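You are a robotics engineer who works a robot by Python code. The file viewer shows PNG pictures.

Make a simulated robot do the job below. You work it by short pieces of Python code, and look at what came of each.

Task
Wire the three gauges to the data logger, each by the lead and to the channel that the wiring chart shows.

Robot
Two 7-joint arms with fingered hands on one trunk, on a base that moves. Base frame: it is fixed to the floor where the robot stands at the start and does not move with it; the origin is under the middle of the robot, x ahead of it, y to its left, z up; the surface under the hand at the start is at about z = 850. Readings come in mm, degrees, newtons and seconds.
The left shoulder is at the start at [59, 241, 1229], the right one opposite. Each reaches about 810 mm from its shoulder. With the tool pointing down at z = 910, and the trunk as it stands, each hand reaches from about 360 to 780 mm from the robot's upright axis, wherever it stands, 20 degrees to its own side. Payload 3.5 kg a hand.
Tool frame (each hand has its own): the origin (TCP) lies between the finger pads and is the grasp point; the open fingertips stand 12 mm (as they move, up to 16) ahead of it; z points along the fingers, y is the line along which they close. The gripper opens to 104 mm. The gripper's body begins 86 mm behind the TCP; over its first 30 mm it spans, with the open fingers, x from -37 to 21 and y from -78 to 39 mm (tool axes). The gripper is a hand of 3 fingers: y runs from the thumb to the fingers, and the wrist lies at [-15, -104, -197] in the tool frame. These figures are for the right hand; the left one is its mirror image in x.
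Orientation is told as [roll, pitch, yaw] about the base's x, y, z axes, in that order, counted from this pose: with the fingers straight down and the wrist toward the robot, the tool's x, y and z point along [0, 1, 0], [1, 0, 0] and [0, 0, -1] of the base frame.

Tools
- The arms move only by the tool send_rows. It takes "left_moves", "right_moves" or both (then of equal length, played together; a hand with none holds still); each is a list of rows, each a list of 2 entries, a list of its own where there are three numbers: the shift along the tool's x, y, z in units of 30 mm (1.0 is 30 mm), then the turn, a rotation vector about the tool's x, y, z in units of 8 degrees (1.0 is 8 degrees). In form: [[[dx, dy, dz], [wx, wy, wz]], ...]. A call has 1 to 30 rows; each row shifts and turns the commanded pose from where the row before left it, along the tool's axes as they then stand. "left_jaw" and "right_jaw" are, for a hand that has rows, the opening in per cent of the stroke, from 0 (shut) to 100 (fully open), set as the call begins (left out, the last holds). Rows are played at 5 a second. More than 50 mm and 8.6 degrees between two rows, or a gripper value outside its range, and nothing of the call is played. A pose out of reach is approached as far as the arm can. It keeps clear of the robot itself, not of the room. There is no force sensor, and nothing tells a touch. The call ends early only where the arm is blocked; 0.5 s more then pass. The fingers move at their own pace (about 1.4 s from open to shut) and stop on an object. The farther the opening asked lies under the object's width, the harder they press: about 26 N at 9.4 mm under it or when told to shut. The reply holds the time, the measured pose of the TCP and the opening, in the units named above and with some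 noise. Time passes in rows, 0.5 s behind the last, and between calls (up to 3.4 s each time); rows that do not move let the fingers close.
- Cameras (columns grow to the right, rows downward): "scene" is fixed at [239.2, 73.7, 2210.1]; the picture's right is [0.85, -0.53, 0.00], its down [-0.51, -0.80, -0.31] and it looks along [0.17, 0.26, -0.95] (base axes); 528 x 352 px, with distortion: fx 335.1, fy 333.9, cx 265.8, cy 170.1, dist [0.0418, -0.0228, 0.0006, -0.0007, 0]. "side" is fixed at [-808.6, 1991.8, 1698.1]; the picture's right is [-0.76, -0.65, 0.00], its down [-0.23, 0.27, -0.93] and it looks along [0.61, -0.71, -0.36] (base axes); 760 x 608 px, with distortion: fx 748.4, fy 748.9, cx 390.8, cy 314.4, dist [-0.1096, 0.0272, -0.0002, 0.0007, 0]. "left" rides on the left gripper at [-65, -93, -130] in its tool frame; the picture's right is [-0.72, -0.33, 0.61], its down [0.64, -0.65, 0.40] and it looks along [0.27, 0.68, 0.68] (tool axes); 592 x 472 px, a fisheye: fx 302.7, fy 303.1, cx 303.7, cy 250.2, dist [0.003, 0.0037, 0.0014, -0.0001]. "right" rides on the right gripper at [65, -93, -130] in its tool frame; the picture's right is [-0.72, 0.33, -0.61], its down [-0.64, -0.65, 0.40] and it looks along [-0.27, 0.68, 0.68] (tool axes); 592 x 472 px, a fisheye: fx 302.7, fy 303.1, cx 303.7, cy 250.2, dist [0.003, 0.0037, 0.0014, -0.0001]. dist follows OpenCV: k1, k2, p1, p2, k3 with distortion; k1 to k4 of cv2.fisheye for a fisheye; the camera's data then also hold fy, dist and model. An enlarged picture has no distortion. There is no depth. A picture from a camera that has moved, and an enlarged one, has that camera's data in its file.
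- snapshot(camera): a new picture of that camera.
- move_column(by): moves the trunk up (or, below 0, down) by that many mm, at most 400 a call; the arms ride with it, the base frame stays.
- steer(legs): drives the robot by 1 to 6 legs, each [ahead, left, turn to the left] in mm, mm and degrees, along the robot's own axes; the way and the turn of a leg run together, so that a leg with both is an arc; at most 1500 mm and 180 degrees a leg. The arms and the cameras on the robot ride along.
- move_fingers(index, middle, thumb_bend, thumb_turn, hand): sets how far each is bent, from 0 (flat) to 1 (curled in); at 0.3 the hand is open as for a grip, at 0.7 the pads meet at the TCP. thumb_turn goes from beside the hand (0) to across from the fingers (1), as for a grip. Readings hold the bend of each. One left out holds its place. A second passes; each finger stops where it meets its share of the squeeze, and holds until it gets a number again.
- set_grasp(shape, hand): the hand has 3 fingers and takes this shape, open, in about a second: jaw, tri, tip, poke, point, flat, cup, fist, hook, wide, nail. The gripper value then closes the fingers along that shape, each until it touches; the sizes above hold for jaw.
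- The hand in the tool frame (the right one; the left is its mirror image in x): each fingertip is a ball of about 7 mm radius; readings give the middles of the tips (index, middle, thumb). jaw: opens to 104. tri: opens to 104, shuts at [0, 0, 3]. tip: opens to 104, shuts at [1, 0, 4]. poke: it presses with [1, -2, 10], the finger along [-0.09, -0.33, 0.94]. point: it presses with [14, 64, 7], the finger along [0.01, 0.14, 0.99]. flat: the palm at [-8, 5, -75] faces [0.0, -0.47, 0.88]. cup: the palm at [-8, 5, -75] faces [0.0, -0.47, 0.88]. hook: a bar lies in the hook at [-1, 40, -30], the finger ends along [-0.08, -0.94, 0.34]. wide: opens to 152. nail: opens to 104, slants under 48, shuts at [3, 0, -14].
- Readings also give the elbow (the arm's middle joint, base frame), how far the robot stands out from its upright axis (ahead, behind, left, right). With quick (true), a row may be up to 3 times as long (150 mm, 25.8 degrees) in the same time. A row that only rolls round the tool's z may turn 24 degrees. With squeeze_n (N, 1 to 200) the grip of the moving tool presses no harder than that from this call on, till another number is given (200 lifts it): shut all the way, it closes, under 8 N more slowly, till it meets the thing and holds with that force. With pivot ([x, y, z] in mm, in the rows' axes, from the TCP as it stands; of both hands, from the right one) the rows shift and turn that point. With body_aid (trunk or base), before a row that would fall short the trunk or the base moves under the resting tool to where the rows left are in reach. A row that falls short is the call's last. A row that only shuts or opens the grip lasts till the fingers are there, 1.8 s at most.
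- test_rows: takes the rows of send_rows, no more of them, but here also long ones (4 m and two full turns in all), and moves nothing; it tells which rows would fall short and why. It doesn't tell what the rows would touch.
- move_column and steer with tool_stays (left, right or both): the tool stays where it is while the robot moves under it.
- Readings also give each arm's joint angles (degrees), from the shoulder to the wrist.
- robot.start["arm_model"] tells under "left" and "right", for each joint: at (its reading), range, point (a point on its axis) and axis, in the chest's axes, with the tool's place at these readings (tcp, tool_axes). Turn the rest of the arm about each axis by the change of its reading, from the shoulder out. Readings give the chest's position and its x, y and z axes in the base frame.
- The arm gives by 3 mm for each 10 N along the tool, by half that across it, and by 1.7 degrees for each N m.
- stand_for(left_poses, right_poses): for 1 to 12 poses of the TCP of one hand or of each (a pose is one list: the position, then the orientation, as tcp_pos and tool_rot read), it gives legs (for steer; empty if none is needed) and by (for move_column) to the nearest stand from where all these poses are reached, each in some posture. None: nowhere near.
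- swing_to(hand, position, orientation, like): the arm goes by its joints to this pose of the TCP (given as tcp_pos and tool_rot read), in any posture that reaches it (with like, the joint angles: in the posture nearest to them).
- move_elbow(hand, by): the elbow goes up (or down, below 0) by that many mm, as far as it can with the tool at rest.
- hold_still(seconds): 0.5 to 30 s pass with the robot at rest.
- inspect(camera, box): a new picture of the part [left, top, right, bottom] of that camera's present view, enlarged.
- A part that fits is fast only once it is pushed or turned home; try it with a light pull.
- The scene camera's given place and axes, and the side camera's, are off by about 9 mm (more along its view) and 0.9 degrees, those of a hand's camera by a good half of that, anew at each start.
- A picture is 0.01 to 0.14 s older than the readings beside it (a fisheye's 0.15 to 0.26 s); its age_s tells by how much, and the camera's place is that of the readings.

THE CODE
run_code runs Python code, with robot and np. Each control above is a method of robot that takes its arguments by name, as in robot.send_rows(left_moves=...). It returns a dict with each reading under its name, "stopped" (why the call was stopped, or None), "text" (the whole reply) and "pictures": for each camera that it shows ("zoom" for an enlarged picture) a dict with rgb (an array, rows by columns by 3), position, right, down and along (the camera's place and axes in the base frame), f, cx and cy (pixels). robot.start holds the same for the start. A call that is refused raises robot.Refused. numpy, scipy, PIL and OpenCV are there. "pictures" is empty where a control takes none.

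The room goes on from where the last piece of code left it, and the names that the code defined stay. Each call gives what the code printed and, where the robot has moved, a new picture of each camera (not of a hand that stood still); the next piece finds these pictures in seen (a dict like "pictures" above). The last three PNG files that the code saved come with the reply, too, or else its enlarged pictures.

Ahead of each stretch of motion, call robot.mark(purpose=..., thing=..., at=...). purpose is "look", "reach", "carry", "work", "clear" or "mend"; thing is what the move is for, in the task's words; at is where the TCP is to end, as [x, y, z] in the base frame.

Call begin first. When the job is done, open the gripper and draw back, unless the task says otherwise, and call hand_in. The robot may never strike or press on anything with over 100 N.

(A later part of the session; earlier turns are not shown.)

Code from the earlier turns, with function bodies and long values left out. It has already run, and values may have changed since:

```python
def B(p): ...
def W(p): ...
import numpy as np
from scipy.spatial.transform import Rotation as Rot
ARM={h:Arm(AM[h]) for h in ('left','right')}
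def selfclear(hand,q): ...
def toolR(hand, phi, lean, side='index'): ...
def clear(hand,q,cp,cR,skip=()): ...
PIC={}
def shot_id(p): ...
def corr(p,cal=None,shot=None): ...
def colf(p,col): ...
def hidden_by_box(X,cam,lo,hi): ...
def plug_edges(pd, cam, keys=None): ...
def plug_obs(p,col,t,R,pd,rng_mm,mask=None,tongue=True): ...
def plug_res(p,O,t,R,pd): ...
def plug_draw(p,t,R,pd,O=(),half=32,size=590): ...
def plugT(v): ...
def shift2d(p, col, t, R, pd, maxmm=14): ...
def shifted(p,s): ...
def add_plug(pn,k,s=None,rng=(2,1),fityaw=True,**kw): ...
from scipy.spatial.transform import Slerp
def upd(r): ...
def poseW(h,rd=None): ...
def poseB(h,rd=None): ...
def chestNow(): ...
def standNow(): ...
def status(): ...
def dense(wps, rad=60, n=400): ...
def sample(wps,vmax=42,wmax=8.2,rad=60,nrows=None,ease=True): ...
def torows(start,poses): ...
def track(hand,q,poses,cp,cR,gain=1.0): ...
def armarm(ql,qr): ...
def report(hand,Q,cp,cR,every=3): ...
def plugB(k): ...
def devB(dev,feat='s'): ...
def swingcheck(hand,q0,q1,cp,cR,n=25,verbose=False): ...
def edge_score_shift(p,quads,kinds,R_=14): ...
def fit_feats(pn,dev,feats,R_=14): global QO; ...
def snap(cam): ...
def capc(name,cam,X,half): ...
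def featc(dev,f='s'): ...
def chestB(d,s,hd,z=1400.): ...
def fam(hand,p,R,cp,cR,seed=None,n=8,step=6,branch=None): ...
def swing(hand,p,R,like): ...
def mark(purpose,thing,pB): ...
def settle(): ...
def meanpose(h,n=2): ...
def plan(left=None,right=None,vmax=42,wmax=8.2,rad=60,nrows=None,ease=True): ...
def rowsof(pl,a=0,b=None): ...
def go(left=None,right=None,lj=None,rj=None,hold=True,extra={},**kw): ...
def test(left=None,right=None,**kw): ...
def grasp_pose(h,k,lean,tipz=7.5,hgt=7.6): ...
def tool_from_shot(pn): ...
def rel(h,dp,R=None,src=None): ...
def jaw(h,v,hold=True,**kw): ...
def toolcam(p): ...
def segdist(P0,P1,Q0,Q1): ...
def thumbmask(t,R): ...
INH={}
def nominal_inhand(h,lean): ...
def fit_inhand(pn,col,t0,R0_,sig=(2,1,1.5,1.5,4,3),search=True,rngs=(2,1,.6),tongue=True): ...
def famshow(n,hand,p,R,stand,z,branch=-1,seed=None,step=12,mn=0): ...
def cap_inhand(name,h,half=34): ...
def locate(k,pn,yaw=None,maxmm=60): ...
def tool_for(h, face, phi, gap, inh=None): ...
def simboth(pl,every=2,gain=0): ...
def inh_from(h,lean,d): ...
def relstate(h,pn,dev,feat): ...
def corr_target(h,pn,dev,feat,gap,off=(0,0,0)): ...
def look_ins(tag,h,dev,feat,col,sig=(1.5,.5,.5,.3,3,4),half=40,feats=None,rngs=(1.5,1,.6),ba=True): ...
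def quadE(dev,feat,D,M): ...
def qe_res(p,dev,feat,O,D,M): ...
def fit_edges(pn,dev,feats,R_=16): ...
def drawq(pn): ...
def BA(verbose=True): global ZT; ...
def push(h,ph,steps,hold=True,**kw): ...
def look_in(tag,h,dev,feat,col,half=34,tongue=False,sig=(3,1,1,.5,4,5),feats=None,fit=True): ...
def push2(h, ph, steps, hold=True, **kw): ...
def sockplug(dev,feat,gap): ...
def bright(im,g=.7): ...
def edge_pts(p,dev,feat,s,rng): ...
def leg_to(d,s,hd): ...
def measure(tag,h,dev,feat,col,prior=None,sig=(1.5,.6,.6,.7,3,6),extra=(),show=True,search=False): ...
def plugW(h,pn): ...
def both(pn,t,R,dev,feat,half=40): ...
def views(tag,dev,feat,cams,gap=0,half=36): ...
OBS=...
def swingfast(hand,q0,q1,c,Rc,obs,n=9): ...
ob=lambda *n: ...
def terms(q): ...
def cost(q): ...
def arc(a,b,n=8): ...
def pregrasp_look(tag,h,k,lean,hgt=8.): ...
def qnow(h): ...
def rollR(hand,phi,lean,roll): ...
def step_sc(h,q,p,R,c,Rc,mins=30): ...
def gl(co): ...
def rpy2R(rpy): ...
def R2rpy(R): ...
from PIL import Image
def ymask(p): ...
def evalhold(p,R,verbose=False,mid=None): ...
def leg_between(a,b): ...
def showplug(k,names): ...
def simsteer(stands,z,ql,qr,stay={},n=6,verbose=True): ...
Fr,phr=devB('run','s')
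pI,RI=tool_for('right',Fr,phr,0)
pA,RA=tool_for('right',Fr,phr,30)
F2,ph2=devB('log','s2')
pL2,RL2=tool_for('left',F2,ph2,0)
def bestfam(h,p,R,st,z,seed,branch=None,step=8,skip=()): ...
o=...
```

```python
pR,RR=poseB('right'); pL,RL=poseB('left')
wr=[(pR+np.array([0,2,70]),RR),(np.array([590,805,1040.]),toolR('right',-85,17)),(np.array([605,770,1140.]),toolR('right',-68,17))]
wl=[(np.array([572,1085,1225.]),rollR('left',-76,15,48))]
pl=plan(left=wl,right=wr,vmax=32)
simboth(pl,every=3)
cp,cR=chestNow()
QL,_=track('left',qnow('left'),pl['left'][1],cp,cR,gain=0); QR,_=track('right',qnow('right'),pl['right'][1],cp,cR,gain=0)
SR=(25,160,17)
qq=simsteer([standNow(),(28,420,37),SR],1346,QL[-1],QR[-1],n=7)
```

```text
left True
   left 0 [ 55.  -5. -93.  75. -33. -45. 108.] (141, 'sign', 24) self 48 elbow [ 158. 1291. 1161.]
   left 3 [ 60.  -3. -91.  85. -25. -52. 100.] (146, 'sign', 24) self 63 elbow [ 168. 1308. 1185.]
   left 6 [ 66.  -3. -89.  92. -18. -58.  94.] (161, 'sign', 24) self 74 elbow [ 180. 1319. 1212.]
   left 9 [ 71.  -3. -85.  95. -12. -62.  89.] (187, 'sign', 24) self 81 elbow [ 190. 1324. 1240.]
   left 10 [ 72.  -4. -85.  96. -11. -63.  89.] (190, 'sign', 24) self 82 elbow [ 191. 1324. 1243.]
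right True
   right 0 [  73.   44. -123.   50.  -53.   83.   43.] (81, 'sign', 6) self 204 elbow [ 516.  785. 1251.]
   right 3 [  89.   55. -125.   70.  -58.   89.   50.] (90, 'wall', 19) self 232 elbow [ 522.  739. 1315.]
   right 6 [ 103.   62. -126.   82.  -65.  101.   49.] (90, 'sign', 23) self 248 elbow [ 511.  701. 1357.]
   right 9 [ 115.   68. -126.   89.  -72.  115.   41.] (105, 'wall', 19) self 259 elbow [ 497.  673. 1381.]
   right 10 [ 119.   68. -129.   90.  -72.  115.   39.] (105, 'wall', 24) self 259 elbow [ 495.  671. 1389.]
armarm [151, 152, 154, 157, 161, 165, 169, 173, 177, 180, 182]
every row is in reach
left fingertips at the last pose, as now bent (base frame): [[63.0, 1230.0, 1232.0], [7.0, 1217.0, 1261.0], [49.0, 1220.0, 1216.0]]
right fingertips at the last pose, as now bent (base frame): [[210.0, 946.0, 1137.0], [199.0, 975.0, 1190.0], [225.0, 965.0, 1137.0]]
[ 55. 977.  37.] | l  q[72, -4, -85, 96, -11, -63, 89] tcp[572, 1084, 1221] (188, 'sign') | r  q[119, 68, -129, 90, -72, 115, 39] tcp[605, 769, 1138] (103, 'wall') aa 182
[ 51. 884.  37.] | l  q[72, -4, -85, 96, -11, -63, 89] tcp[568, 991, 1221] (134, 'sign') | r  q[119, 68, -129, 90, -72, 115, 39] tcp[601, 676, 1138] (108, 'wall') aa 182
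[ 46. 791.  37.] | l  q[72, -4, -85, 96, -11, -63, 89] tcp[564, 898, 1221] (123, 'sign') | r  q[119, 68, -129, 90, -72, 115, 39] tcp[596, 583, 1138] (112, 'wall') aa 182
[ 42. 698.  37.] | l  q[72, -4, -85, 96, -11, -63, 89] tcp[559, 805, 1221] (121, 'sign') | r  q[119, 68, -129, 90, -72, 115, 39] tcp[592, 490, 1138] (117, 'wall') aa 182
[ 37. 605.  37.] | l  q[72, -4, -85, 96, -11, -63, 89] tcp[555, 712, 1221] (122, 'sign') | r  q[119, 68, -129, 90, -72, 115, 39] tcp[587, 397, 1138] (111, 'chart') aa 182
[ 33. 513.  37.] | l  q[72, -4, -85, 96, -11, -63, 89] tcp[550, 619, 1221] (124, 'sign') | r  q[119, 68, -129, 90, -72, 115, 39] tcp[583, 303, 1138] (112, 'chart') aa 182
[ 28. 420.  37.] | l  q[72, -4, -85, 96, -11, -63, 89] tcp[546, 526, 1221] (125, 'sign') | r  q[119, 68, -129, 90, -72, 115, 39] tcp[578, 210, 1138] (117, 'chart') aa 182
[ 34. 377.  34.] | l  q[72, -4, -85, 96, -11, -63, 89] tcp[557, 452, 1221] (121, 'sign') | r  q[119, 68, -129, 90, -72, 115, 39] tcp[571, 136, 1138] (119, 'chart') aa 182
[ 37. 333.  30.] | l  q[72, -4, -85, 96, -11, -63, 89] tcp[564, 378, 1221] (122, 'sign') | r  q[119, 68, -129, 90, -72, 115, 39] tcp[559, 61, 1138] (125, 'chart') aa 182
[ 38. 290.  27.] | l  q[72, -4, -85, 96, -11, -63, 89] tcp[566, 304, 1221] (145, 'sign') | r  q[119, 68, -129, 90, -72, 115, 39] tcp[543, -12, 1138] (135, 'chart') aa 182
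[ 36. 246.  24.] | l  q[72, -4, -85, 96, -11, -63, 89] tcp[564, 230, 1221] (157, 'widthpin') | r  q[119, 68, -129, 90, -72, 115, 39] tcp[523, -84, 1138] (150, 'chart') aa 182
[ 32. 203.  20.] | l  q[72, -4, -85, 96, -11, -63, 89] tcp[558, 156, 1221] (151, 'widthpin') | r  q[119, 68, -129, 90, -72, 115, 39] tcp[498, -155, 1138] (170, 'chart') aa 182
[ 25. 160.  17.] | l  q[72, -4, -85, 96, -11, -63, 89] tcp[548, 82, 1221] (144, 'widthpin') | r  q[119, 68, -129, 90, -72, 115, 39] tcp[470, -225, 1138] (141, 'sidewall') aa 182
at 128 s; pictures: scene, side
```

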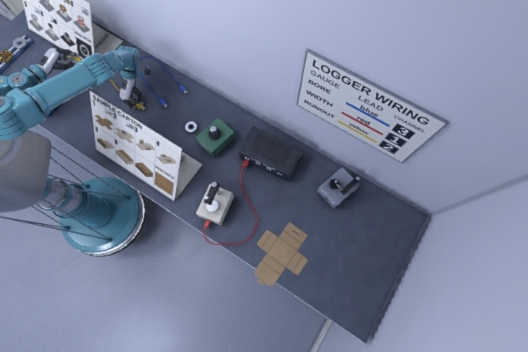

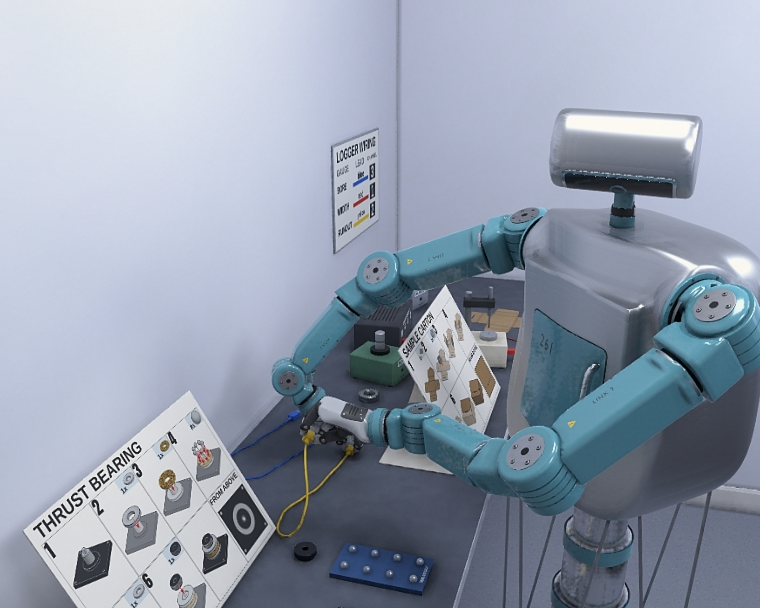

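```python
def simrows(h,q,start,wps,c,Rc,n=8,skip=(),verbose=False):
    poses=[]; a=start
    for b in wps:
        sl=Slerp([0,1],Rot.from_matrix([a[1],b[1]]))
        for t in np.linspace(0,1,n+1)[1:]: poses.append((a[0]*(1-t)+np.array(b[0])*t,sl(t).as_matrix()))
        a=b
    Q,ok=track(h,q,poses,c,Rc,gain=0); Q=np.array(Q)
    mar=np.min(np.minimum(Q-ARM[h].lo,ARM[h].hi-Q)); cl=min((clear(h,x,c,Rc,skip=skip) for x in Q),key=lambda t:t[0]); sc=min(selfclear(h,x) for x in Q)
    if verbose: print(h,ok,np.round(Q[-1]).astype(int).tolist(),'mar',round(mar),cl,'self',round(sc))
    return Q,ok,mar,cl,sc
def poseq(h,q,c,Rc):
    p,R=ARM[h].fk(q)[:2]; return c+Rc@p,Rc@R
SR=(28,240,23); cS,RS_=chestB(*SR,1346)
for phi,lean,roll in [(-68,17,20),(-68,17,-20),(-68,35,0),(-68,0,0),(-85,17,20),(-85,17,-20),(-55,17,20),(-55,17,-20)]:
    print(phi,lean,roll)
    Q,*_=simrows('right',qnow('right'),(pR,RR),[(pR+np.array([0,2,70]),RR),(np.array([605,770,1140.]),rollR('right',phi,lean,roll))],cp,cR,verbose=True,skip=('bench',))
    Q2,*_=simrows('right',Q[-1],poseq('right',Q[-1],cS,RS_),[(pA+np.array([-25,8,70]),RA),(pA,RA),(pI,RI)],cS,RS_,verbose=True,skip=('bench','runout'))
```

```text
-68 17 20
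right True [123, 81, -123, 109, -85, 108, 50] mar 7 (73, 'sign', 23) self 202
right True [80, 40, -134, 63, -104, 74, -4] mar 10 (48, 'runarm', 23) self 199
-68 17 -20
right False [117, 52, -147, 75, -58, 115, 25] mar 0 (55, 'wall', 19) self 202
right True [84, 37, -143, 63, -98, 70, -4] mar 0 (48, 'runarm', 23) self 194
-68 35 0
right True [118, 59, -136, 92, -74, 115, 52] mar 0 (75, 'sign', 6) self 202
right True [82, 39, -138, 63, -102, 73, -4] mar 3 (48, 'runarm', 23) self 197
-68 0 0
right True [117, 74, -124, 85, -67, 115, 26] mar 0 (75, 'sign', 6) self 202
right True [80, 41, -133, 63, -105, 75, -5] mar 3 (48, 'runarm', 23) self 200
-85 17 20
right True [122, 79, -123, 103, -79, 107, 63] mar 8 (75, 'sign', 6) self 202
right True [80, 40, -134, 63, -104, 74, -4] mar 10 (48, 'runarm', 23) self 199
-85 17 -20
right False [119, 44, -147, 59, -37, 115, 22] mar 0 (29, 'wall', 19) self 202
right True [84, 37, -143, 63, -98, 70, -4] mar 0 (48, 'runarm', 23) self 194
-55 17 20
right True [124, 83, -123, 114, -90, 109, 39] mar 6 (70, 'sign', 23) self 202
right True [80, 40, -134, 63, -104, 74, -4] mar 9 (48, 'runarm', 23) self 199
-55 17 -20
right False [119, 51, -147, 82, -65, 115, 20] mar 0 (75, 'sign', 6) self 202
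right True [84, 37, -143, 63, -98, 70, -4] mar 0 (48, 'runarm', 23) self 194
at 128 s; pictures: none, as the robot has not moved
```

```python
wr=[(pR+np.array([0,2,70]),RR),(np.array([600,812,1030.]),rollR('right',-87,17,10)),(np.array([622,775,1118.]),rollR('right',-74,17,22))]
wl=[(np.array([575,1095,1215.]),rollR('left',-76,15,48))]
pl=plan(left=wl,right=wr,vmax=30)
simboth(pl,every=3)
mark('carry','yellow lead',wr[-1][0])
go(left=wl,right=wr,vmax=30)
status()
_=capc('yc3s','side',W(np.array([600,960,1080.])),280)
```

```text
left True
   left 0 [ 55.  -5. -93.  75. -34. -44. 108.] (141, 'sign', 24) self 48 elbow [ 158. 1291. 1161.]
   left 3 [ 60.  -3. -92.  84. -25. -51. 101.] (149, 'sign', 24) self 64 elbow [ 167. 1309. 1184.]
   left 6 [ 66.  -2. -89.  91. -19. -56.  95.] (164, 'sign', 24) self 76 elbow [ 177. 1322. 1210.]
   left 9 [ 71.  -2. -86.  95. -13. -61.  90.] (188, 'sign', 24) self 83 elbow [ 186. 1329. 1237.]
   left 10 [ 71.  -2. -86.  95. -12. -61.  90.] (191, 'sign', 24) self 84 elbow [ 187. 1330. 1240.]
right True
   right 0 [  72.   44. -123.   50.  -53.   83.   43.] (80, 'sign', 6) self 204 elbow [ 515.  786. 1250.]
   right 3 [  89.   55. -126.   72.  -60.   86.   53.] (96, 'wall', 19) self 233 elbow [ 521.  737. 1316.]
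   right 6 [ 105.   66. -127.   90.  -72.   92.   58.] (83, 'sign', 23) self 256 elbow [ 504.  683. 1360.]
   right 9 [ 119.   77. -126.  103.  -84.  101.   54.] (105, 'sign', 23) self 274 elbow [ 473.  631. 1370.]
   right 10 [ 120.   78. -125.  104.  -85.  102.   53.] (109, 'sign', 23) self 275 elbow [ 469.  626. 1370.]
armarm [151, 152, 154, 156, 159, 164, 171, 180, 190, 197, 201]
every row is in reach
left fingertips at the last pose, as now bent (base frame): [[61.0, 1241.0, 1222.0], [6.0, 1227.0, 1251.0], [47.0, 1230.0, 1206.0]]
right fingertips at the last pose, as now bent (base frame): [[224.0, 960.0, 1111.0], [200.0, 975.0, 1166.0], [239.0, 975.0, 1121.0]]
t 131.5 stopped None stand [ 54.9 976.5  37.2] chest [-360.7, 923.2, 1348.6] tilt 1.1
left [ 575.2 1096.4 1217. ] [-15.2 -48.   14.2] w 9.9 q [ 72.  -2. -86.  95. -12. -61.  91.] elbow [ 186.3 1331.2 1241.9] clear (193, 'sign', 24) tips [[-0.6, 11.3, 3.9], [8.4, -2.4, -58.2], [-0.9, -12.6, 2.3]]
right [ 619.9  775.5 1117.4] [  17.1   22.1 -164.3] w 12.3 q [ 112.   79. -116.  104.  -86.  104.   54.] elbow [ 467.2  623.2 1363.9] clear (109, 'sign', 23) tips [[1.0, 10.9, 2.7], [-9.3, -1.9, -58.1], [1.9, -13.8, 1.8]]
at 132 s; pictures: scene, right, left, side, 412_zoom.png
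```

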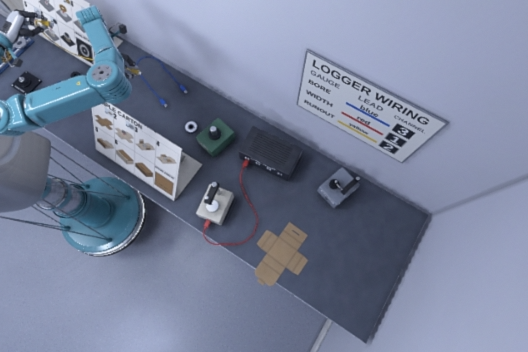

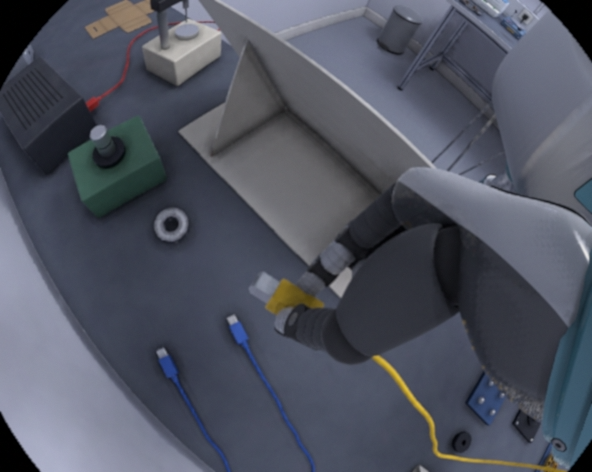

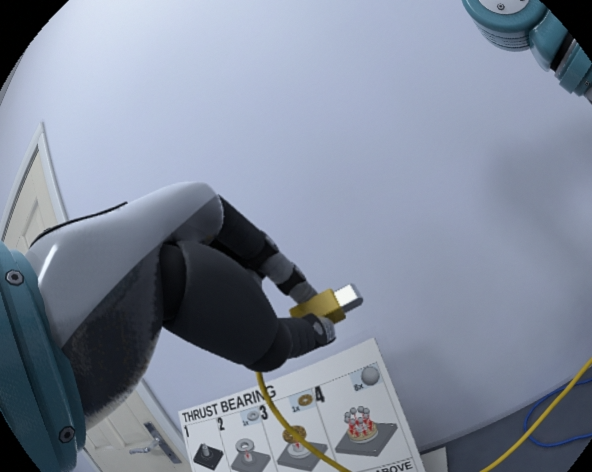

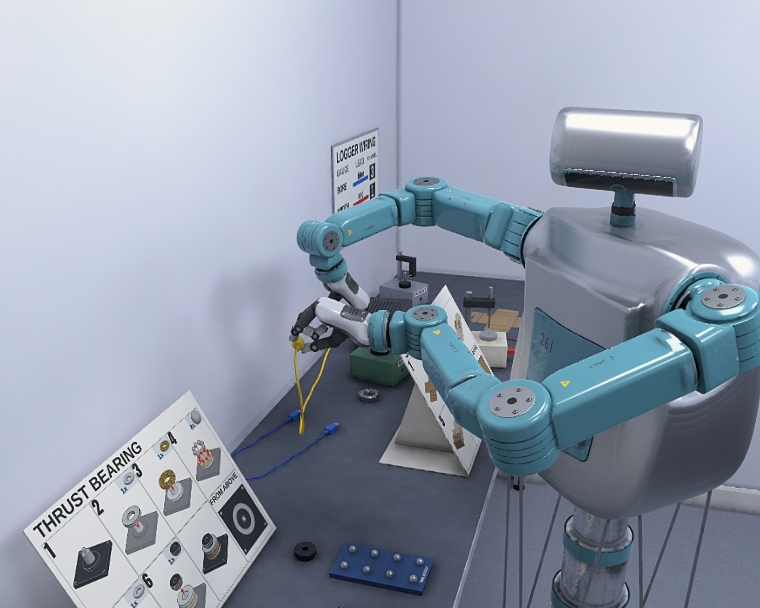

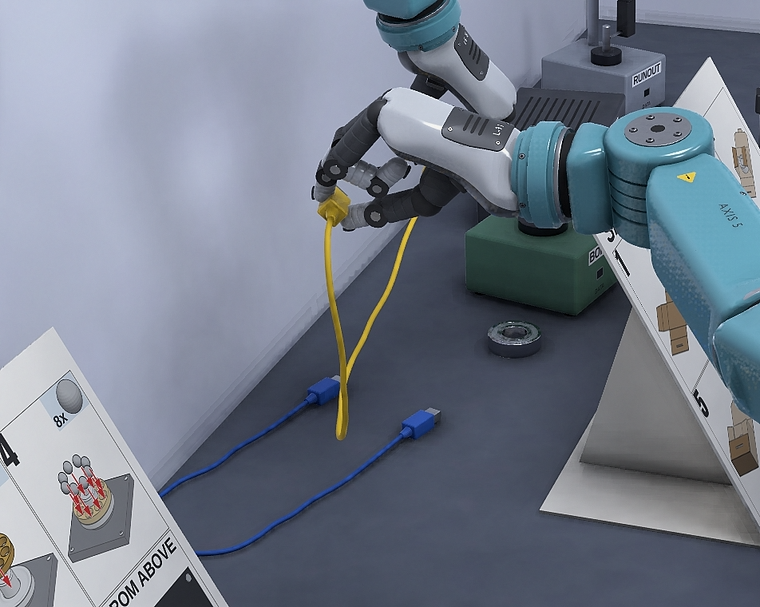

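```python
pz=corr(PIC['yc3s']) if False else PIC['yc3s']
def rayB(p,u,v):
    dr=p['along']+(u-p['cx'])/p['f']*p['right']+(v-p['cy'])/p['f']*p['down']
    return B(p['position']),B(dr)
o_,d_=rayB(pz,341,438)
for dd in (550,575,600): print(o_+d_*(dd-o_[0])/d_[0])
qq=simsteer([standNow(),(28,450,37),SR],1348,qnow('left'),qnow('right'),n=5)
cS,RS_=chestB(*SR,1348)
Q2,*_=simrows('right',qq['right'],poseq('right',qq['right'],cS,RS_),[(pA+np.array([-25,8,70]),RA),(pA,RA),(pI,RI)],cS,RS_,verbose=True,skip=('bench','runout'))
for hp,hR in [((545,240,1080),rollR('left',-76,15,48)),((520,230,1100),rollR('left',-76,-10,48)),((500,200,1120),rollR('left',-70,-20,48))]:
    Q3,*_=simrows('left',qq['left'],poseq('left',qq['left'],cS,RS_),[(np.array(hp,float),hR)],cS,RS_,verbose=True)
    print('aa',armarm(Q3[-1],Q2[-1]),armarm(Q3[-1],Q2[8]))
```

```text
[ 550.  1148.5 1071.1]
[ 575.  1090.4 1034.7]
[ 600.  1032.4  998.2]
[ 55. 977.  37.] | l  q[72, -2, -86, 95, -12, -61, 91] tcp[575, 1094, 1214] (190, 'sign') | r  q[112, 79, -116, 104, -86, 104, 54] tcp[621, 775, 1116] (107, 'sign') aa 199
[ 48. 845.  37.] | l  q[72, -2, -86, 95, -12, -61, 91] tcp[569, 962, 1214] (118, 'sign') | r  q[112, 79, -116, 104, -86, 104, 54] tcp[614, 643, 1116] (102, 'sign') aa 199
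[ 42. 713.  37.] | l  q[72, -2, -86, 95, -12, -61, 91] tcp[562, 830, 1214] (113, 'sign') | r  q[112, 79, -116, 104, -86, 104, 54] tcp[607, 510, 1116] (96, 'sign') aa 199
[ 35. 582.  37.] | l  q[72, -2, -86, 95, -12, -61, 91] tcp[556, 698, 1214] (115, 'sign') | r  q[112, 79, -116, 104, -86, 104, 54] tcp[600, 378, 1116] (95, 'sign') aa 199
[ 28. 450.  37.] | l  q[72, -2, -86, 95, -12, -61, 91] tcp[549, 566, 1214] (117, 'sign') | r  q[112, 79, -116, 104, -86, 104, 54] tcp[593, 246, 1116] (153, 'widtharm') aa 199
[ 33. 398.  34.] | l  q[72, -2, -86, 95, -12, -61, 91] tcp[560, 481, 1214] (113, 'sign') | r  q[112, 79, -116, 104, -86, 104, 54] tcp[585, 160, 1116] (169, 'chart') aa 199
[ 34. 345.  30.] | l  q[72, -2, -86, 95, -12, -61, 91] tcp[565, 396, 1214] (112, 'sign') | r  q[112, 79, -116, 104, -86, 104, 54] tcp[571, 74, 1116] (179, 'chart') aa 199
[ 33. 292.  26.] | l  q[72, -2, -86, 95, -12, -61, 91] tcp[566, 311, 1214] (135, 'sign') | r  q[112, 79, -116, 104, -86, 104, 54] tcp[552, -11, 1116] (193, 'chart') aa 199
[ 28. 240.  23.] | l  q[72, -2, -86, 95, -12, -61, 91] tcp[561, 226, 1214] (149, 'widthpin') | r  q[112, 79, -116, 104, -86, 104, 54] tcp[527, -95, 1116] (213, 'chart') aa 199
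right True [78, 42, -129, 62, -108, 76, -5] mar 13 (48, 'runarm', 23) self 201
left True [56, -8, -95, 82, -34, -72, 103] mar 15 (22, 'widthpin', 20) self 43
aa 130.06359576968634 110.47078771926925
left False [48, -23, -90, 71, -40, -92, 81] mar 0 (74, 'widthpin', 15) self 1
aa 123.38738340206785 89.58240011291815
left False [42, -23, -87, 69, -57, -107, 58] mar 0 (61, 'widthpin', 21) self -15
aa 149.42512630883908 119.53968611586671
at 132 s; pictures: none, as the robot has not moved
```

```python
legs=[leg_between(standNow(),(28,450,37)),leg_between((28,450,37),SR)]
mark('carry','yellow lead',np.array([527,-95,1116.]))
r=robot.steer(legs=legs); upd(r); print(r['text'][-60:]); status()
```

```text
.0416], [-0.7442, 0.6679, 0.0007], [0.0283, 0.0306, 0.9991]]
t 136.3 stopped None stand [ 28.6 241.9  23.1] chest [-69.8, 240.8, 1347.7] tilt 1.6
left [ 557.5  225.8 1217. ] [-14.9 -48.1  -0.3] w 9.9 q [ 72.  -2. -86.  95. -12. -61.  90.] elbow [ 240.2  552.6 1242.4] clear (151, 'widthpin', 19) tips [[-0.6, 11.3, 3.9], [8.4, -2.4, -58.2], [-0.9, -12.6, 2.3]]
right [ 522.4  -95.  1118.9] [  17.    22.1 -178.6] w 12.3 q [ 112.   79. -116.  104.  -86.  104.   54.] elbow [ 338.3 -203.4 1361.6] clear (218, 'runarm', 23) tips [[1.0, 10.9, 2.7], [-9.3, -1.9, -58.1], [1.4, -13.9, 1.3]]
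at 136 s; pictures: scene, right, left, side
```

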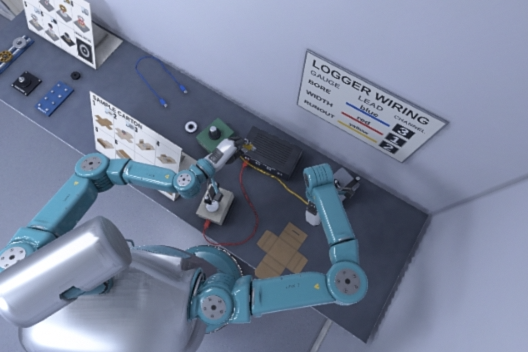

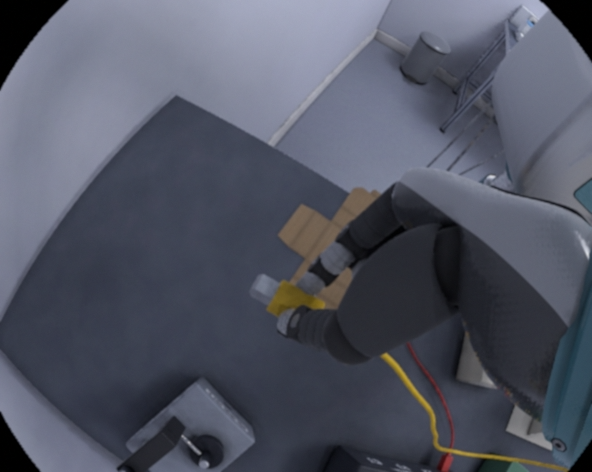

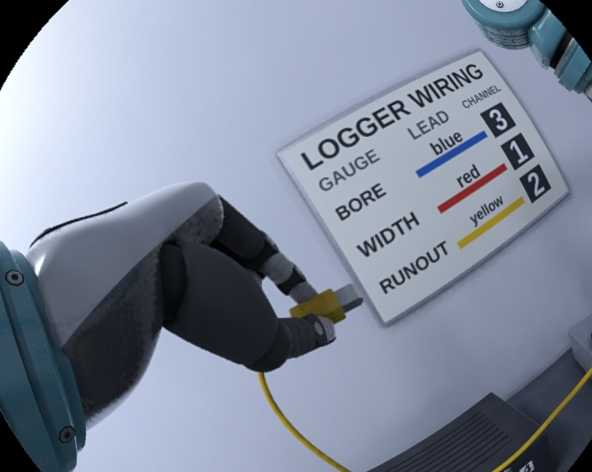

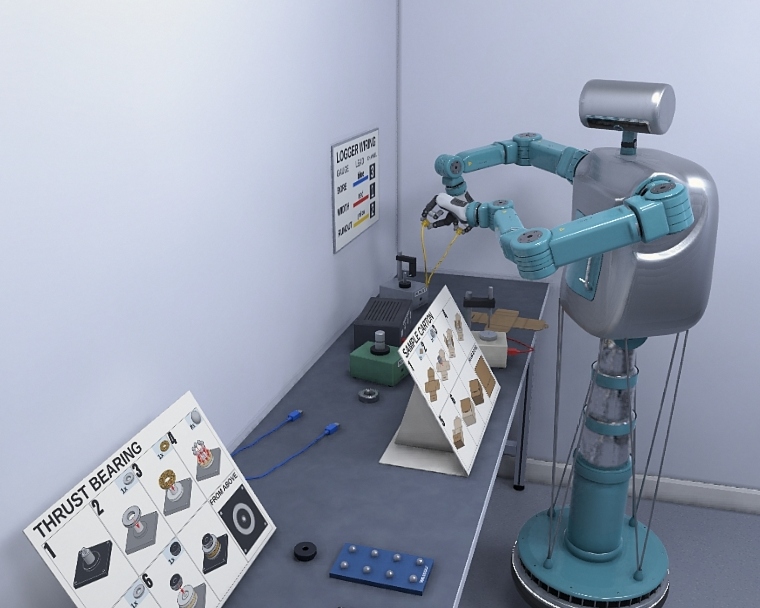

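```python
_=cap_inhand('y2b','right')
rr=fit_inhand('y2b','yellow',*INH['right'],search=True); INH['right']=(rr[0],rr[1]); Image.fromarray(rr[2]).save('fit.png')
pI,RI=tool_for('right',Fr,phr,0); pA,RA=tool_for('right',Fr,phr,30)
print(pA,R2rpy(RA))
cp,cR=chestNow(); pL,RL=poseB('left'); pR,RR=poseB('right')
Q2,*_=simrows('right',qnow('right'),(pR,RR),[(pA+np.array([-25,8,70]),RA),(pA,RA),(pI,RI)],cp,cR,verbose=True,skip=('bench','runout'))
def tail(h,p,R):
    t,Rp=INH[h]; ax=(R@Rp)[:,0]; return p+R@t-28*ax,-ax
def cablelen(a,da,b,db,r=45):
    D=b-a; L=np.linalg.norm(D); u=D/L
    f1=np.arccos(np.clip(da@u,-1,1)); f2=np.arccos(np.clip(-db@u,-1,1))
    return L+r*(f1-np.sin(f1))+r*(f2-np.sin(f2))
print('now',cablelen(*tail('left',pL,RL),*tail('right',pR,RR)))
res=[]
for d in (560,600,640):
  for s in (200,240):
    for z in (1060,1110):
      for phi in (-90,-70):
        for lean,roll in ((15,48),(15,30),(0,40),(-15,45)):
            hp=np.array([d,s,z],float); hR=rollR('left',phi,lean,roll)
            Q3,ok,mar,cl,sc=simrows('left',qnow('left'),(pL,RL),[(hp,hR)],cp,cR,n=3)
            if not ok: continue
            aa=min(armarm(Q3[-1],Q2[i]) for i in (7,15,23))
            res.append(((d,s,z,phi,lean,roll),round(mar),cl[:2],round(sc),round(aa),round(cablelen(*tail('left',hp,hR),*tail('right',pI,RI))),np.round(Q3[-1])))
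res.sort(key=lambda r:-min(r[1]*6,r[2][0],r[3]*2,r[4],(560-r[5])))
for r_ in res[:12]: print(r_)
```

```text
y2b delta(plug axes) xyz [ 0.49 -0.51  0.87] roll,pitch(down+),yaw [-0.75 -1.92 -2.53] n 78 med 0.23 t [13.98 -0.3   9.79]
[600.5 -68.2 887.8] [  15.8   -3.  -107.8]
right True [78, 42, -129, 62, -107, 75, -9] mar 13 (46, 'runarm', 23) self 202
now 448.12471559559134
((560, 200, 1110, -90, 15, 30), 14, (106, 'widthpin'), 64, 75, 467, array([ 68.,  -9., -89.,  81.,   2., -57.,  88.]))
((600, 240, 1060, -90, 15, 30), 15, (66, 'widtharm'), 63, 108, 485, array([ 66.,  -8., -91.,  68.,  -1., -43.,  90.]))
((560, 240, 1110, -70, 15, 30), 10, (104, 'widthpin'), 49, 93, 500, array([ 63., -13., -85.,  80.,  -7., -78.,  93.]))
((560, 240, 1060, -70, 15, 30), 10, (59, 'widthpin'), 39, 85, 482, array([ 58., -13., -89.,  74., -12., -73.,  97.]))
((560, 240, 1060, -90, 15, 30), 20, (58, 'widtharm'), 71, 117, 486, array([ 64.,  -3., -91.,  81.,  -4., -51.,  91.]))
((560, 200, 1060, -90, 15, 30), 13, (57, 'widthpin'), 54, 77, 447, array([ 63., -10., -92.,  75.,  -5., -52.,  92.]))
((600, 240, 1110, -90, 15, 30), 16, (110, 'sign'), 73, 115, 503, array([ 71.,  -7., -88.,  74.,   6., -48.,  86.]))
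((640, 240, 1110, -90, 15, 48), 12, (61, 'widtharm'), 53, 96, 503, array([ 63., -11., -88.,  60., -32., -37., 107.]))
((560, 240, 1110, -90, 15, 30), 21, (105, 'widthpin'), 80, 113, 504, array([ 69.,  -2., -88.,  86.,   3., -56.,  87.]))
((640, 240, 1110, -90, 15, 30), 10, (101, 'sign'), 63, 96, 505, array([ 73., -13., -88.,  58.,  10., -38.,  84.]))
((560, 240, 1110, -70, 15, 48), 10, (54, 'widthpin'), 38, 95, 498, array([ 58., -13., -93.,  78., -30., -77., 101.]))
((600, 200, 1110, -90, 15, 30), 9, (112, 'widthpin'), 58, 79, 466, array([ 70., -14., -88.,  68.,   5., -49.,  86.]))
at 137 s; pictures: fit.png
```

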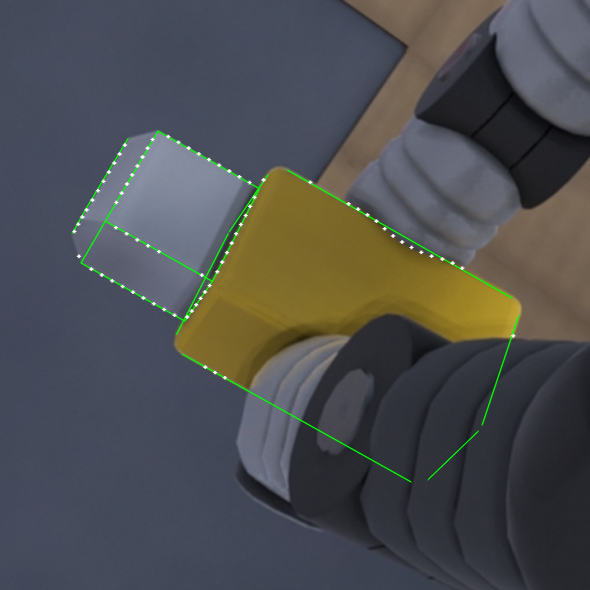

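```python
wl=[(np.array([570,222,1088.]),rollR('left',-88,15,30))]
wr=[(pA+np.array([-22,7,55]),RA),(pA,RA)]
pl=plan(left=wl,right=wr,vmax=30,rad=40)
simboth(pl,every=3)
mark('carry','yellow lead to RUNOUT',pA)
go(left=wl,right=wr,vmax=30,rad=40)
status()
m=measure('r1','right','run','s','yellow',extra=['scene'])
```

```text
left True
   left 0 [ 71.  -2. -86.  95. -12. -61.  90.] (149, 'widthpin', 19) self 84 elbow [ 240.  548. 1241.]
   left 3 [ 70.  -3. -87.  91.  -9. -60.  90.] (131, 'widthpin', 19) self 79 elbow [ 238.  542. 1233.]
   left 6 [ 68.  -5. -88.  87.  -6. -58.  90.] (114, 'widthpin', 19) self 74 elbow [ 237.  534. 1226.]
   left 9 [ 67.  -6. -89.  82.  -3. -56.  90.] (97, 'widthpin', 19) self 68 elbow [ 236.  525. 1220.]
   left 12 [ 66.  -7. -89.  78.  -1. -55.  89.] (85, 'widthpin', 19) self 64 elbow [ 235.  518. 1216.]
right True
   right 0 [ 111.   78. -117.  104.  -87.  103.   51.] (211, 'runarm', 23) self 274 elbow [ 344. -200. 1362.]
   right 3 [ 104.   69. -122.  100.  -94.   98.   34.] (167, 'runarm', 23) self 261 elbow [ 377. -168. 1357.]
   right 6 [  96.   60. -126.   95. -102.   92.   18.] (128, 'runarm', 23) self 244 elbow [ 405. -132. 1341.]
   right 9 [  88.   51. -131.   87. -110.   85.    3.] (96, 'runarm', 23) self 225 elbow [ 425.  -92. 1314.]
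   right 12 [  80.   44. -130.   72. -110.   77.   -2.] (64, 'runout', 23) self 208 elbow [ 431.  -61. 1277.]
armarm [192, 178, 165, 152, 140, 129, 119, 110, 103, 96, 96, 98, 100]
every row is in reach
left fingertips at the last pose, as now bent (base frame): [[432.0, 449.0, 1090.0], [385.0, 453.0, 1133.0], [412.0, 440.0, 1080.0]]
right fingertips at the last pose, as now bent (base frame): [[576.0, 185.0, 885.0], [548.0, 197.0, 941.0], [573.0, 209.0, 885.0]]
t 140.8 stopped None stand [ 28.5 241.5  23.1] chest [-69.0, 241.1, 1348.4] tilt 1.6
left [ 570.3  223.4 1088.6] [-15.3 -30.    2. ] w 9.9 q [ 66.  -7. -89.  78.  -1. -54.  89.] elbow [ 237.5  518.3 1214. ] clear (86, 'widthpin', 19) tips [[-0.6, 11.3, 3.9], [8.4, -2.4, -58.2], [-0.9, -12.6, 2.3]]
right [602.6 -68.8 888.8] [  15.9   -2.9 -108. ] w 12.3 q [  76.   46. -123.   71. -114.   80.   -4.] elbow [ 423.9  -69.9 1266.4] clear (62, 'runout', 23) tips [[1.0, 10.9, 2.7], [-9.3, -1.9, -58.1], [1.4, -13.9, 1.3]]
r1d shift [1. 5.] 7.0 [('s', [2.7, 3.9], 39, 0.25), ('lab', [1.0, 4.4], 40, 0.22)]
Traceback (most recent call last):
  File "code132", line 8, in <module>
    m=measure('r1','right','run','s','yellow',extra=['scene'])
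  File "code70", line 6, in measure
    for i,(dv,ft) in enumerate(extra):
          ^^^^^^^
ValueError: too many values to unpack (expected 2)
at 141 s; pictures: scene, right, left, side, 422_zoom.png
```

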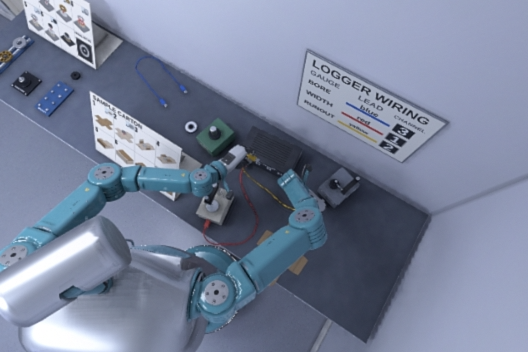

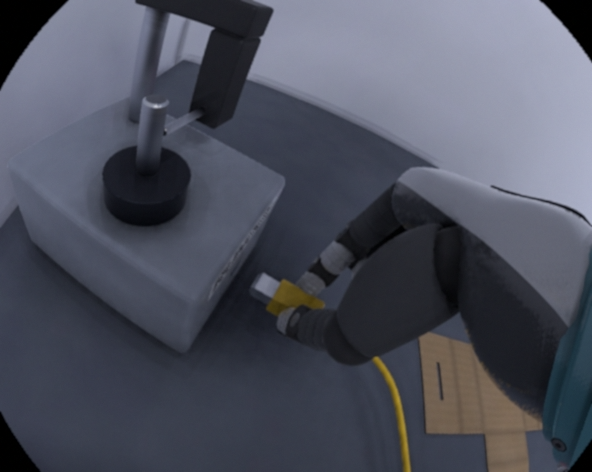

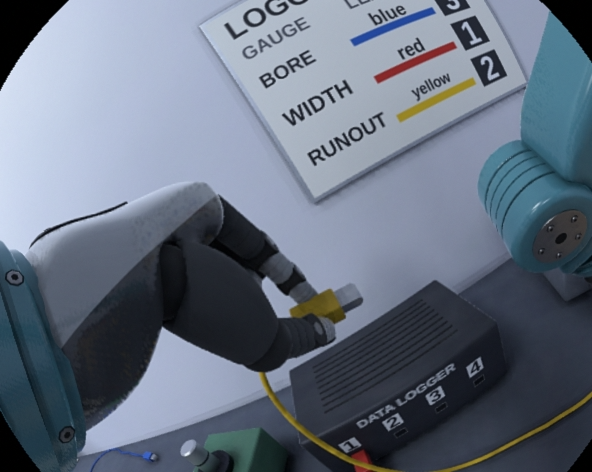

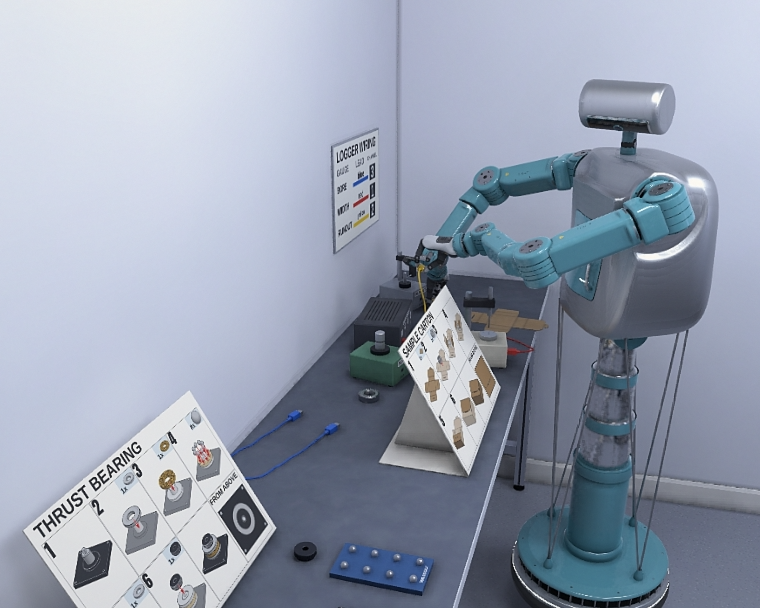

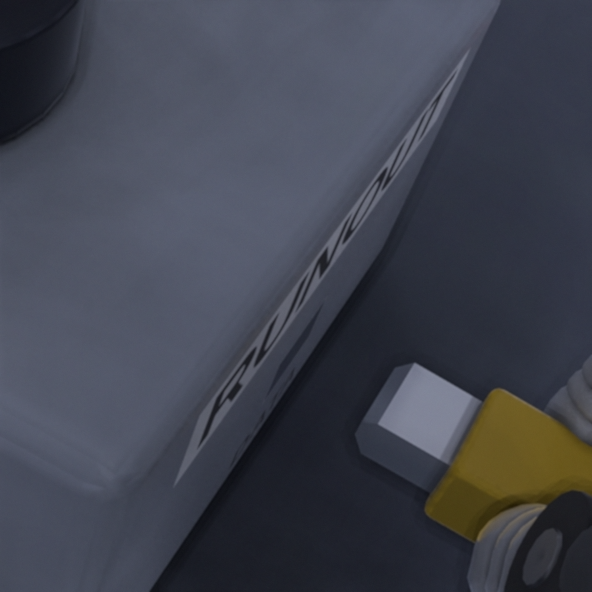

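```python
m=measure('r1','right','run','s','yellow')
print(m if not isinstance(m,tuple) else [np.round(x,1) if isinstance(x,np.ndarray) and x.size<10 else type(x) for x in m])
print(devB('run','s'))
```

```text
r1d shift [2. 5.] 7.0 [('s', [3.1, 4.8], 39, 0.26), ('lab', [1.5, 5.1], 40, 0.22)]
r1 delta(plug axes) xyz [ 0.22 -0.13  0.36] roll,pitch(down+),yaw [ 0.1   0.05 -0.74] n 90 med 0.23 t [14.28 -0.15  9.51]
in socket axes (in,left,up): face [-26.01   0.75  -0.09] tip [-12.76   0.57  -0.02] roll,pitch(down+),yaw [ 0.11 -0.31 -0.79]
None
(array([644.5, -82. , 882.2]), np.float64(-17.344150228935277))
at 141 s; pictures: a.png
```

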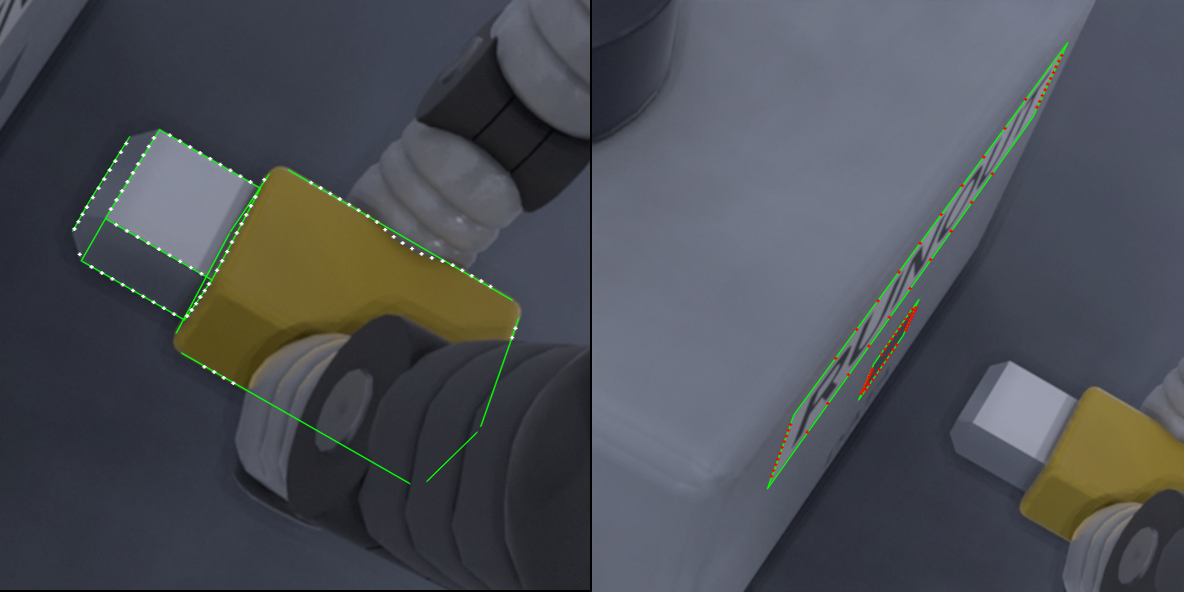

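```python
views('r1v','run','s',['scene','side','left'],gap=26)
```

```text
at 141 s; pictures: a.png
```

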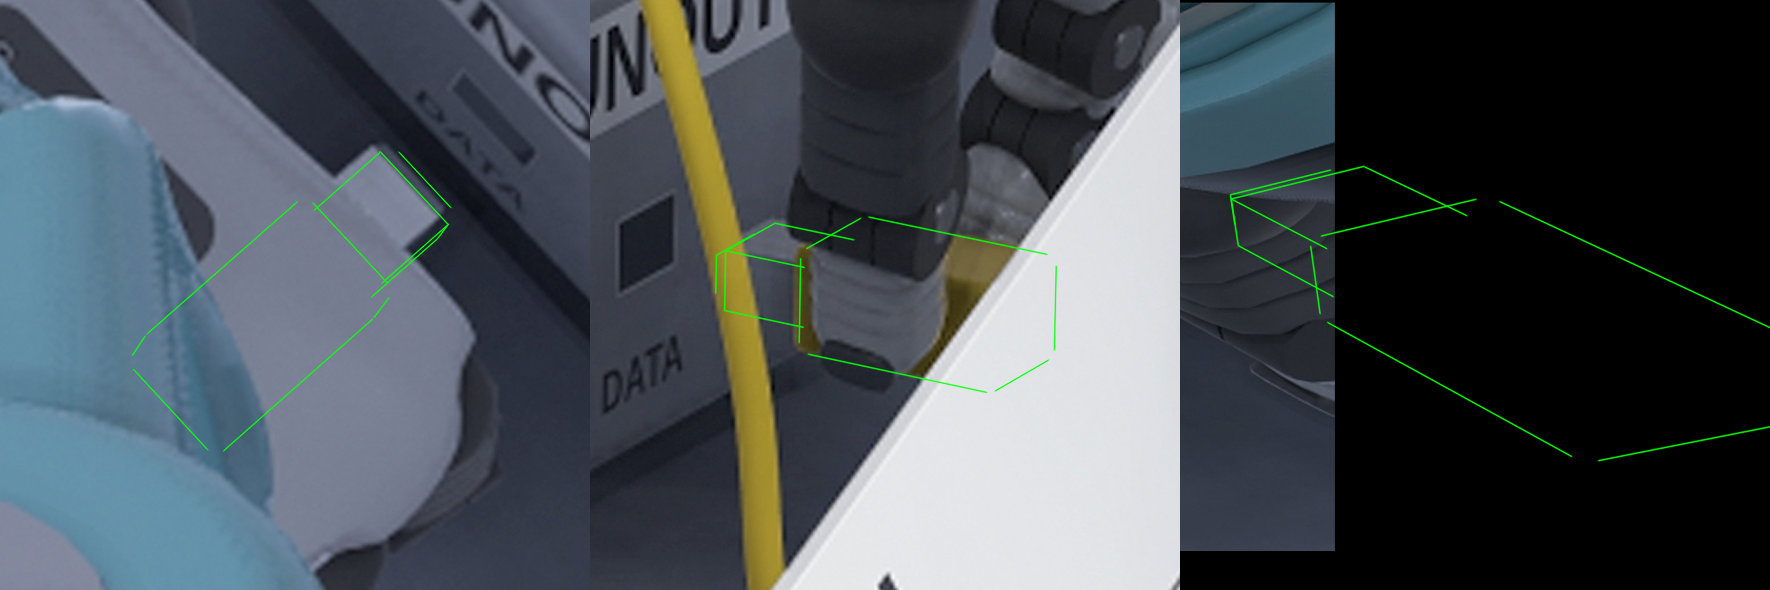

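```python
mark('work','yellow lead into RUNOUT',pI)
push2('right',phr,[(5,-0.4,0,0.4),(4,-0.3,0,0.3),(3,0,0,0),(2,0,0,0),(2,0,0,0),(2,0,0,0)])
status()
views('r2v','run','s',['scene','side','right'],gap=8)
```

```text
moved [14.9 -0.1 -1.1] tips [[1.0, 10.9, 2.7], [-9.3, -1.9, -58.1], [1.4, -13.9, 1.3]] w 12.3 chest [-69.3, 241.0, 1348.4]
t 143.0 stopped None stand [ 28.5 241.5  23.1] chest [-69.3, 241.0, 1348.4] tilt 1.6
left [ 570.1  223.4 1088.8] [-15.3 -30.    2. ] w 9.9 q [ 66.  -7. -89.  78.  -1. -54.  89.] elbow [ 237.5  518.3 1214. ] clear (86, 'widthpin', 19) tips [[-0.6, 11.3, 3.9], [8.4, -2.4, -58.2], [-0.9, -12.6, 2.3]]
right [616.8 -73.1 887.6] [  15.9   -2.9 -107. ] w 12.3 q [  75.   45. -123.   66. -113.   78.   -8.] elbow [ 427.4  -63.4 1265.8] clear (49, 'runout', 23) tips [[1.0, 10.9, 2.7], [-9.3, -1.9, -58.1], [1.4, -13.9, 1.3]]
at 143 s; pictures: scene, right, side, a.png
```

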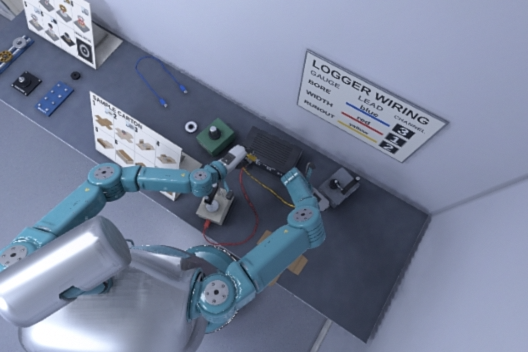

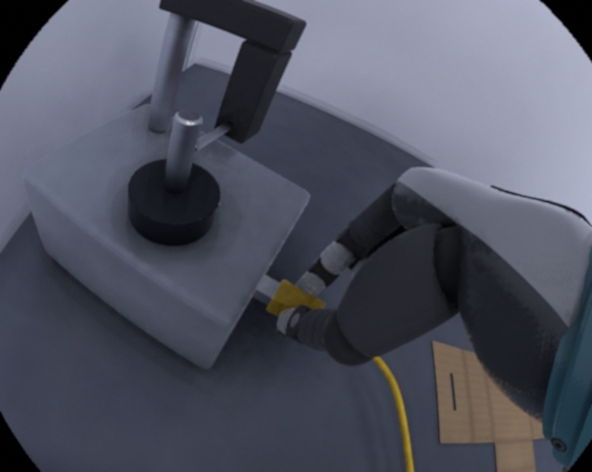

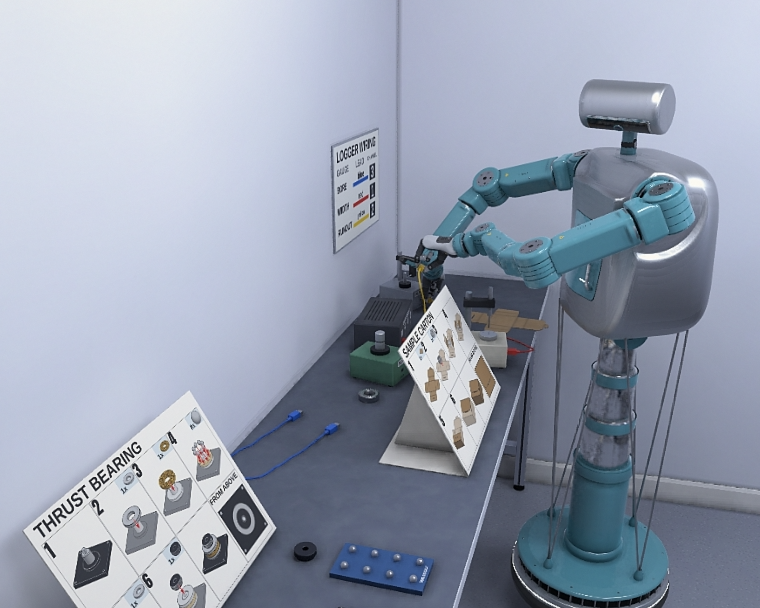

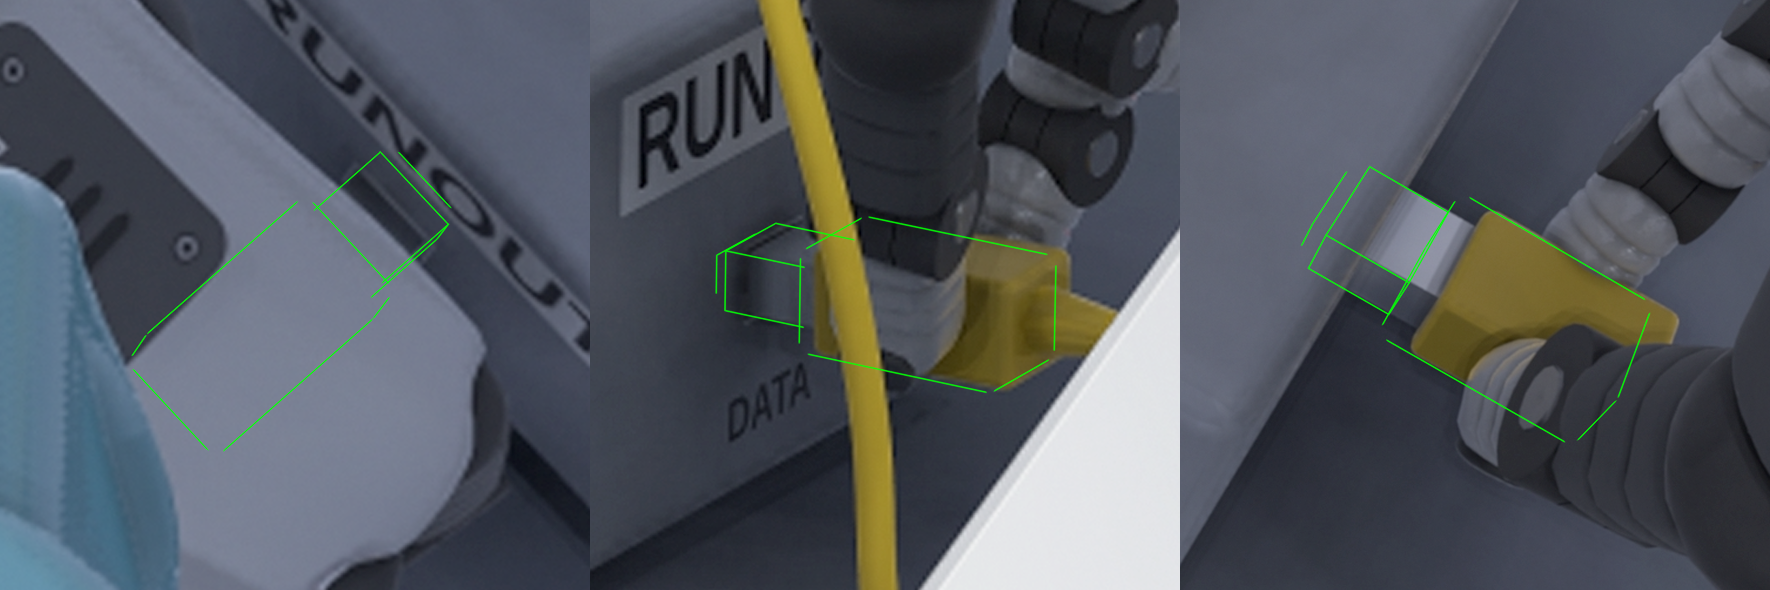

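```python
push2('right',phr,[(2.5,0,0.2,0),(2.5,0,0.2,0),(2.5,0.2,0.2,-0.4),(2.5,0.3,0.1,-0.5),(2,0.3,0.1,-0.6),(2,0.3,0,-0.6),(2,0.3,0,-0.6),(2,0.3,0,-0.5),(1.5,0.2,0,-0.4)])
status()
views('r3v','run','s',['side','right'],gap=0)
```

```text
moved [15.   0.4  0.7] tips [[1.7, 12.2, 3.3], [-9.3, -1.9, -58.1], [-4.0, -12.1, 0.9]] w 12.0 chest [-71.1, 240.6, 1348.0]
t 145.8 stopped None stand [ 28.5 241.5  23.1] chest [-71.1, 240.6, 1348.0] tilt 1.5
left [ 569.3  223.3 1088.2] [-15.3 -30.1   2. ] w 9.9 q [ 66.  -7. -89.  78.  -1. -54.  89.] elbow [ 237.5  518.3 1214. ] clear (86, 'widthpin', 19) tips [[-0.6, 11.3, 3.9], [8.4, -2.4, -58.2], [-0.9, -12.6, 2.3]]
right [631.2 -77.1 888.3] [  15.4   -3.2 -111. ] w 12.0 q [  74.   42. -121.   56. -109.   79.  -12.] elbow [ 430.6  -47.6 1253.2] clear (40, 'runout', 23) tips [[1.7, 12.2, 3.3], [-9.3, -1.9, -58.1], [-4.0, -12.1, 0.9]]
at 146 s; pictures: scene, right, side, a.png
```

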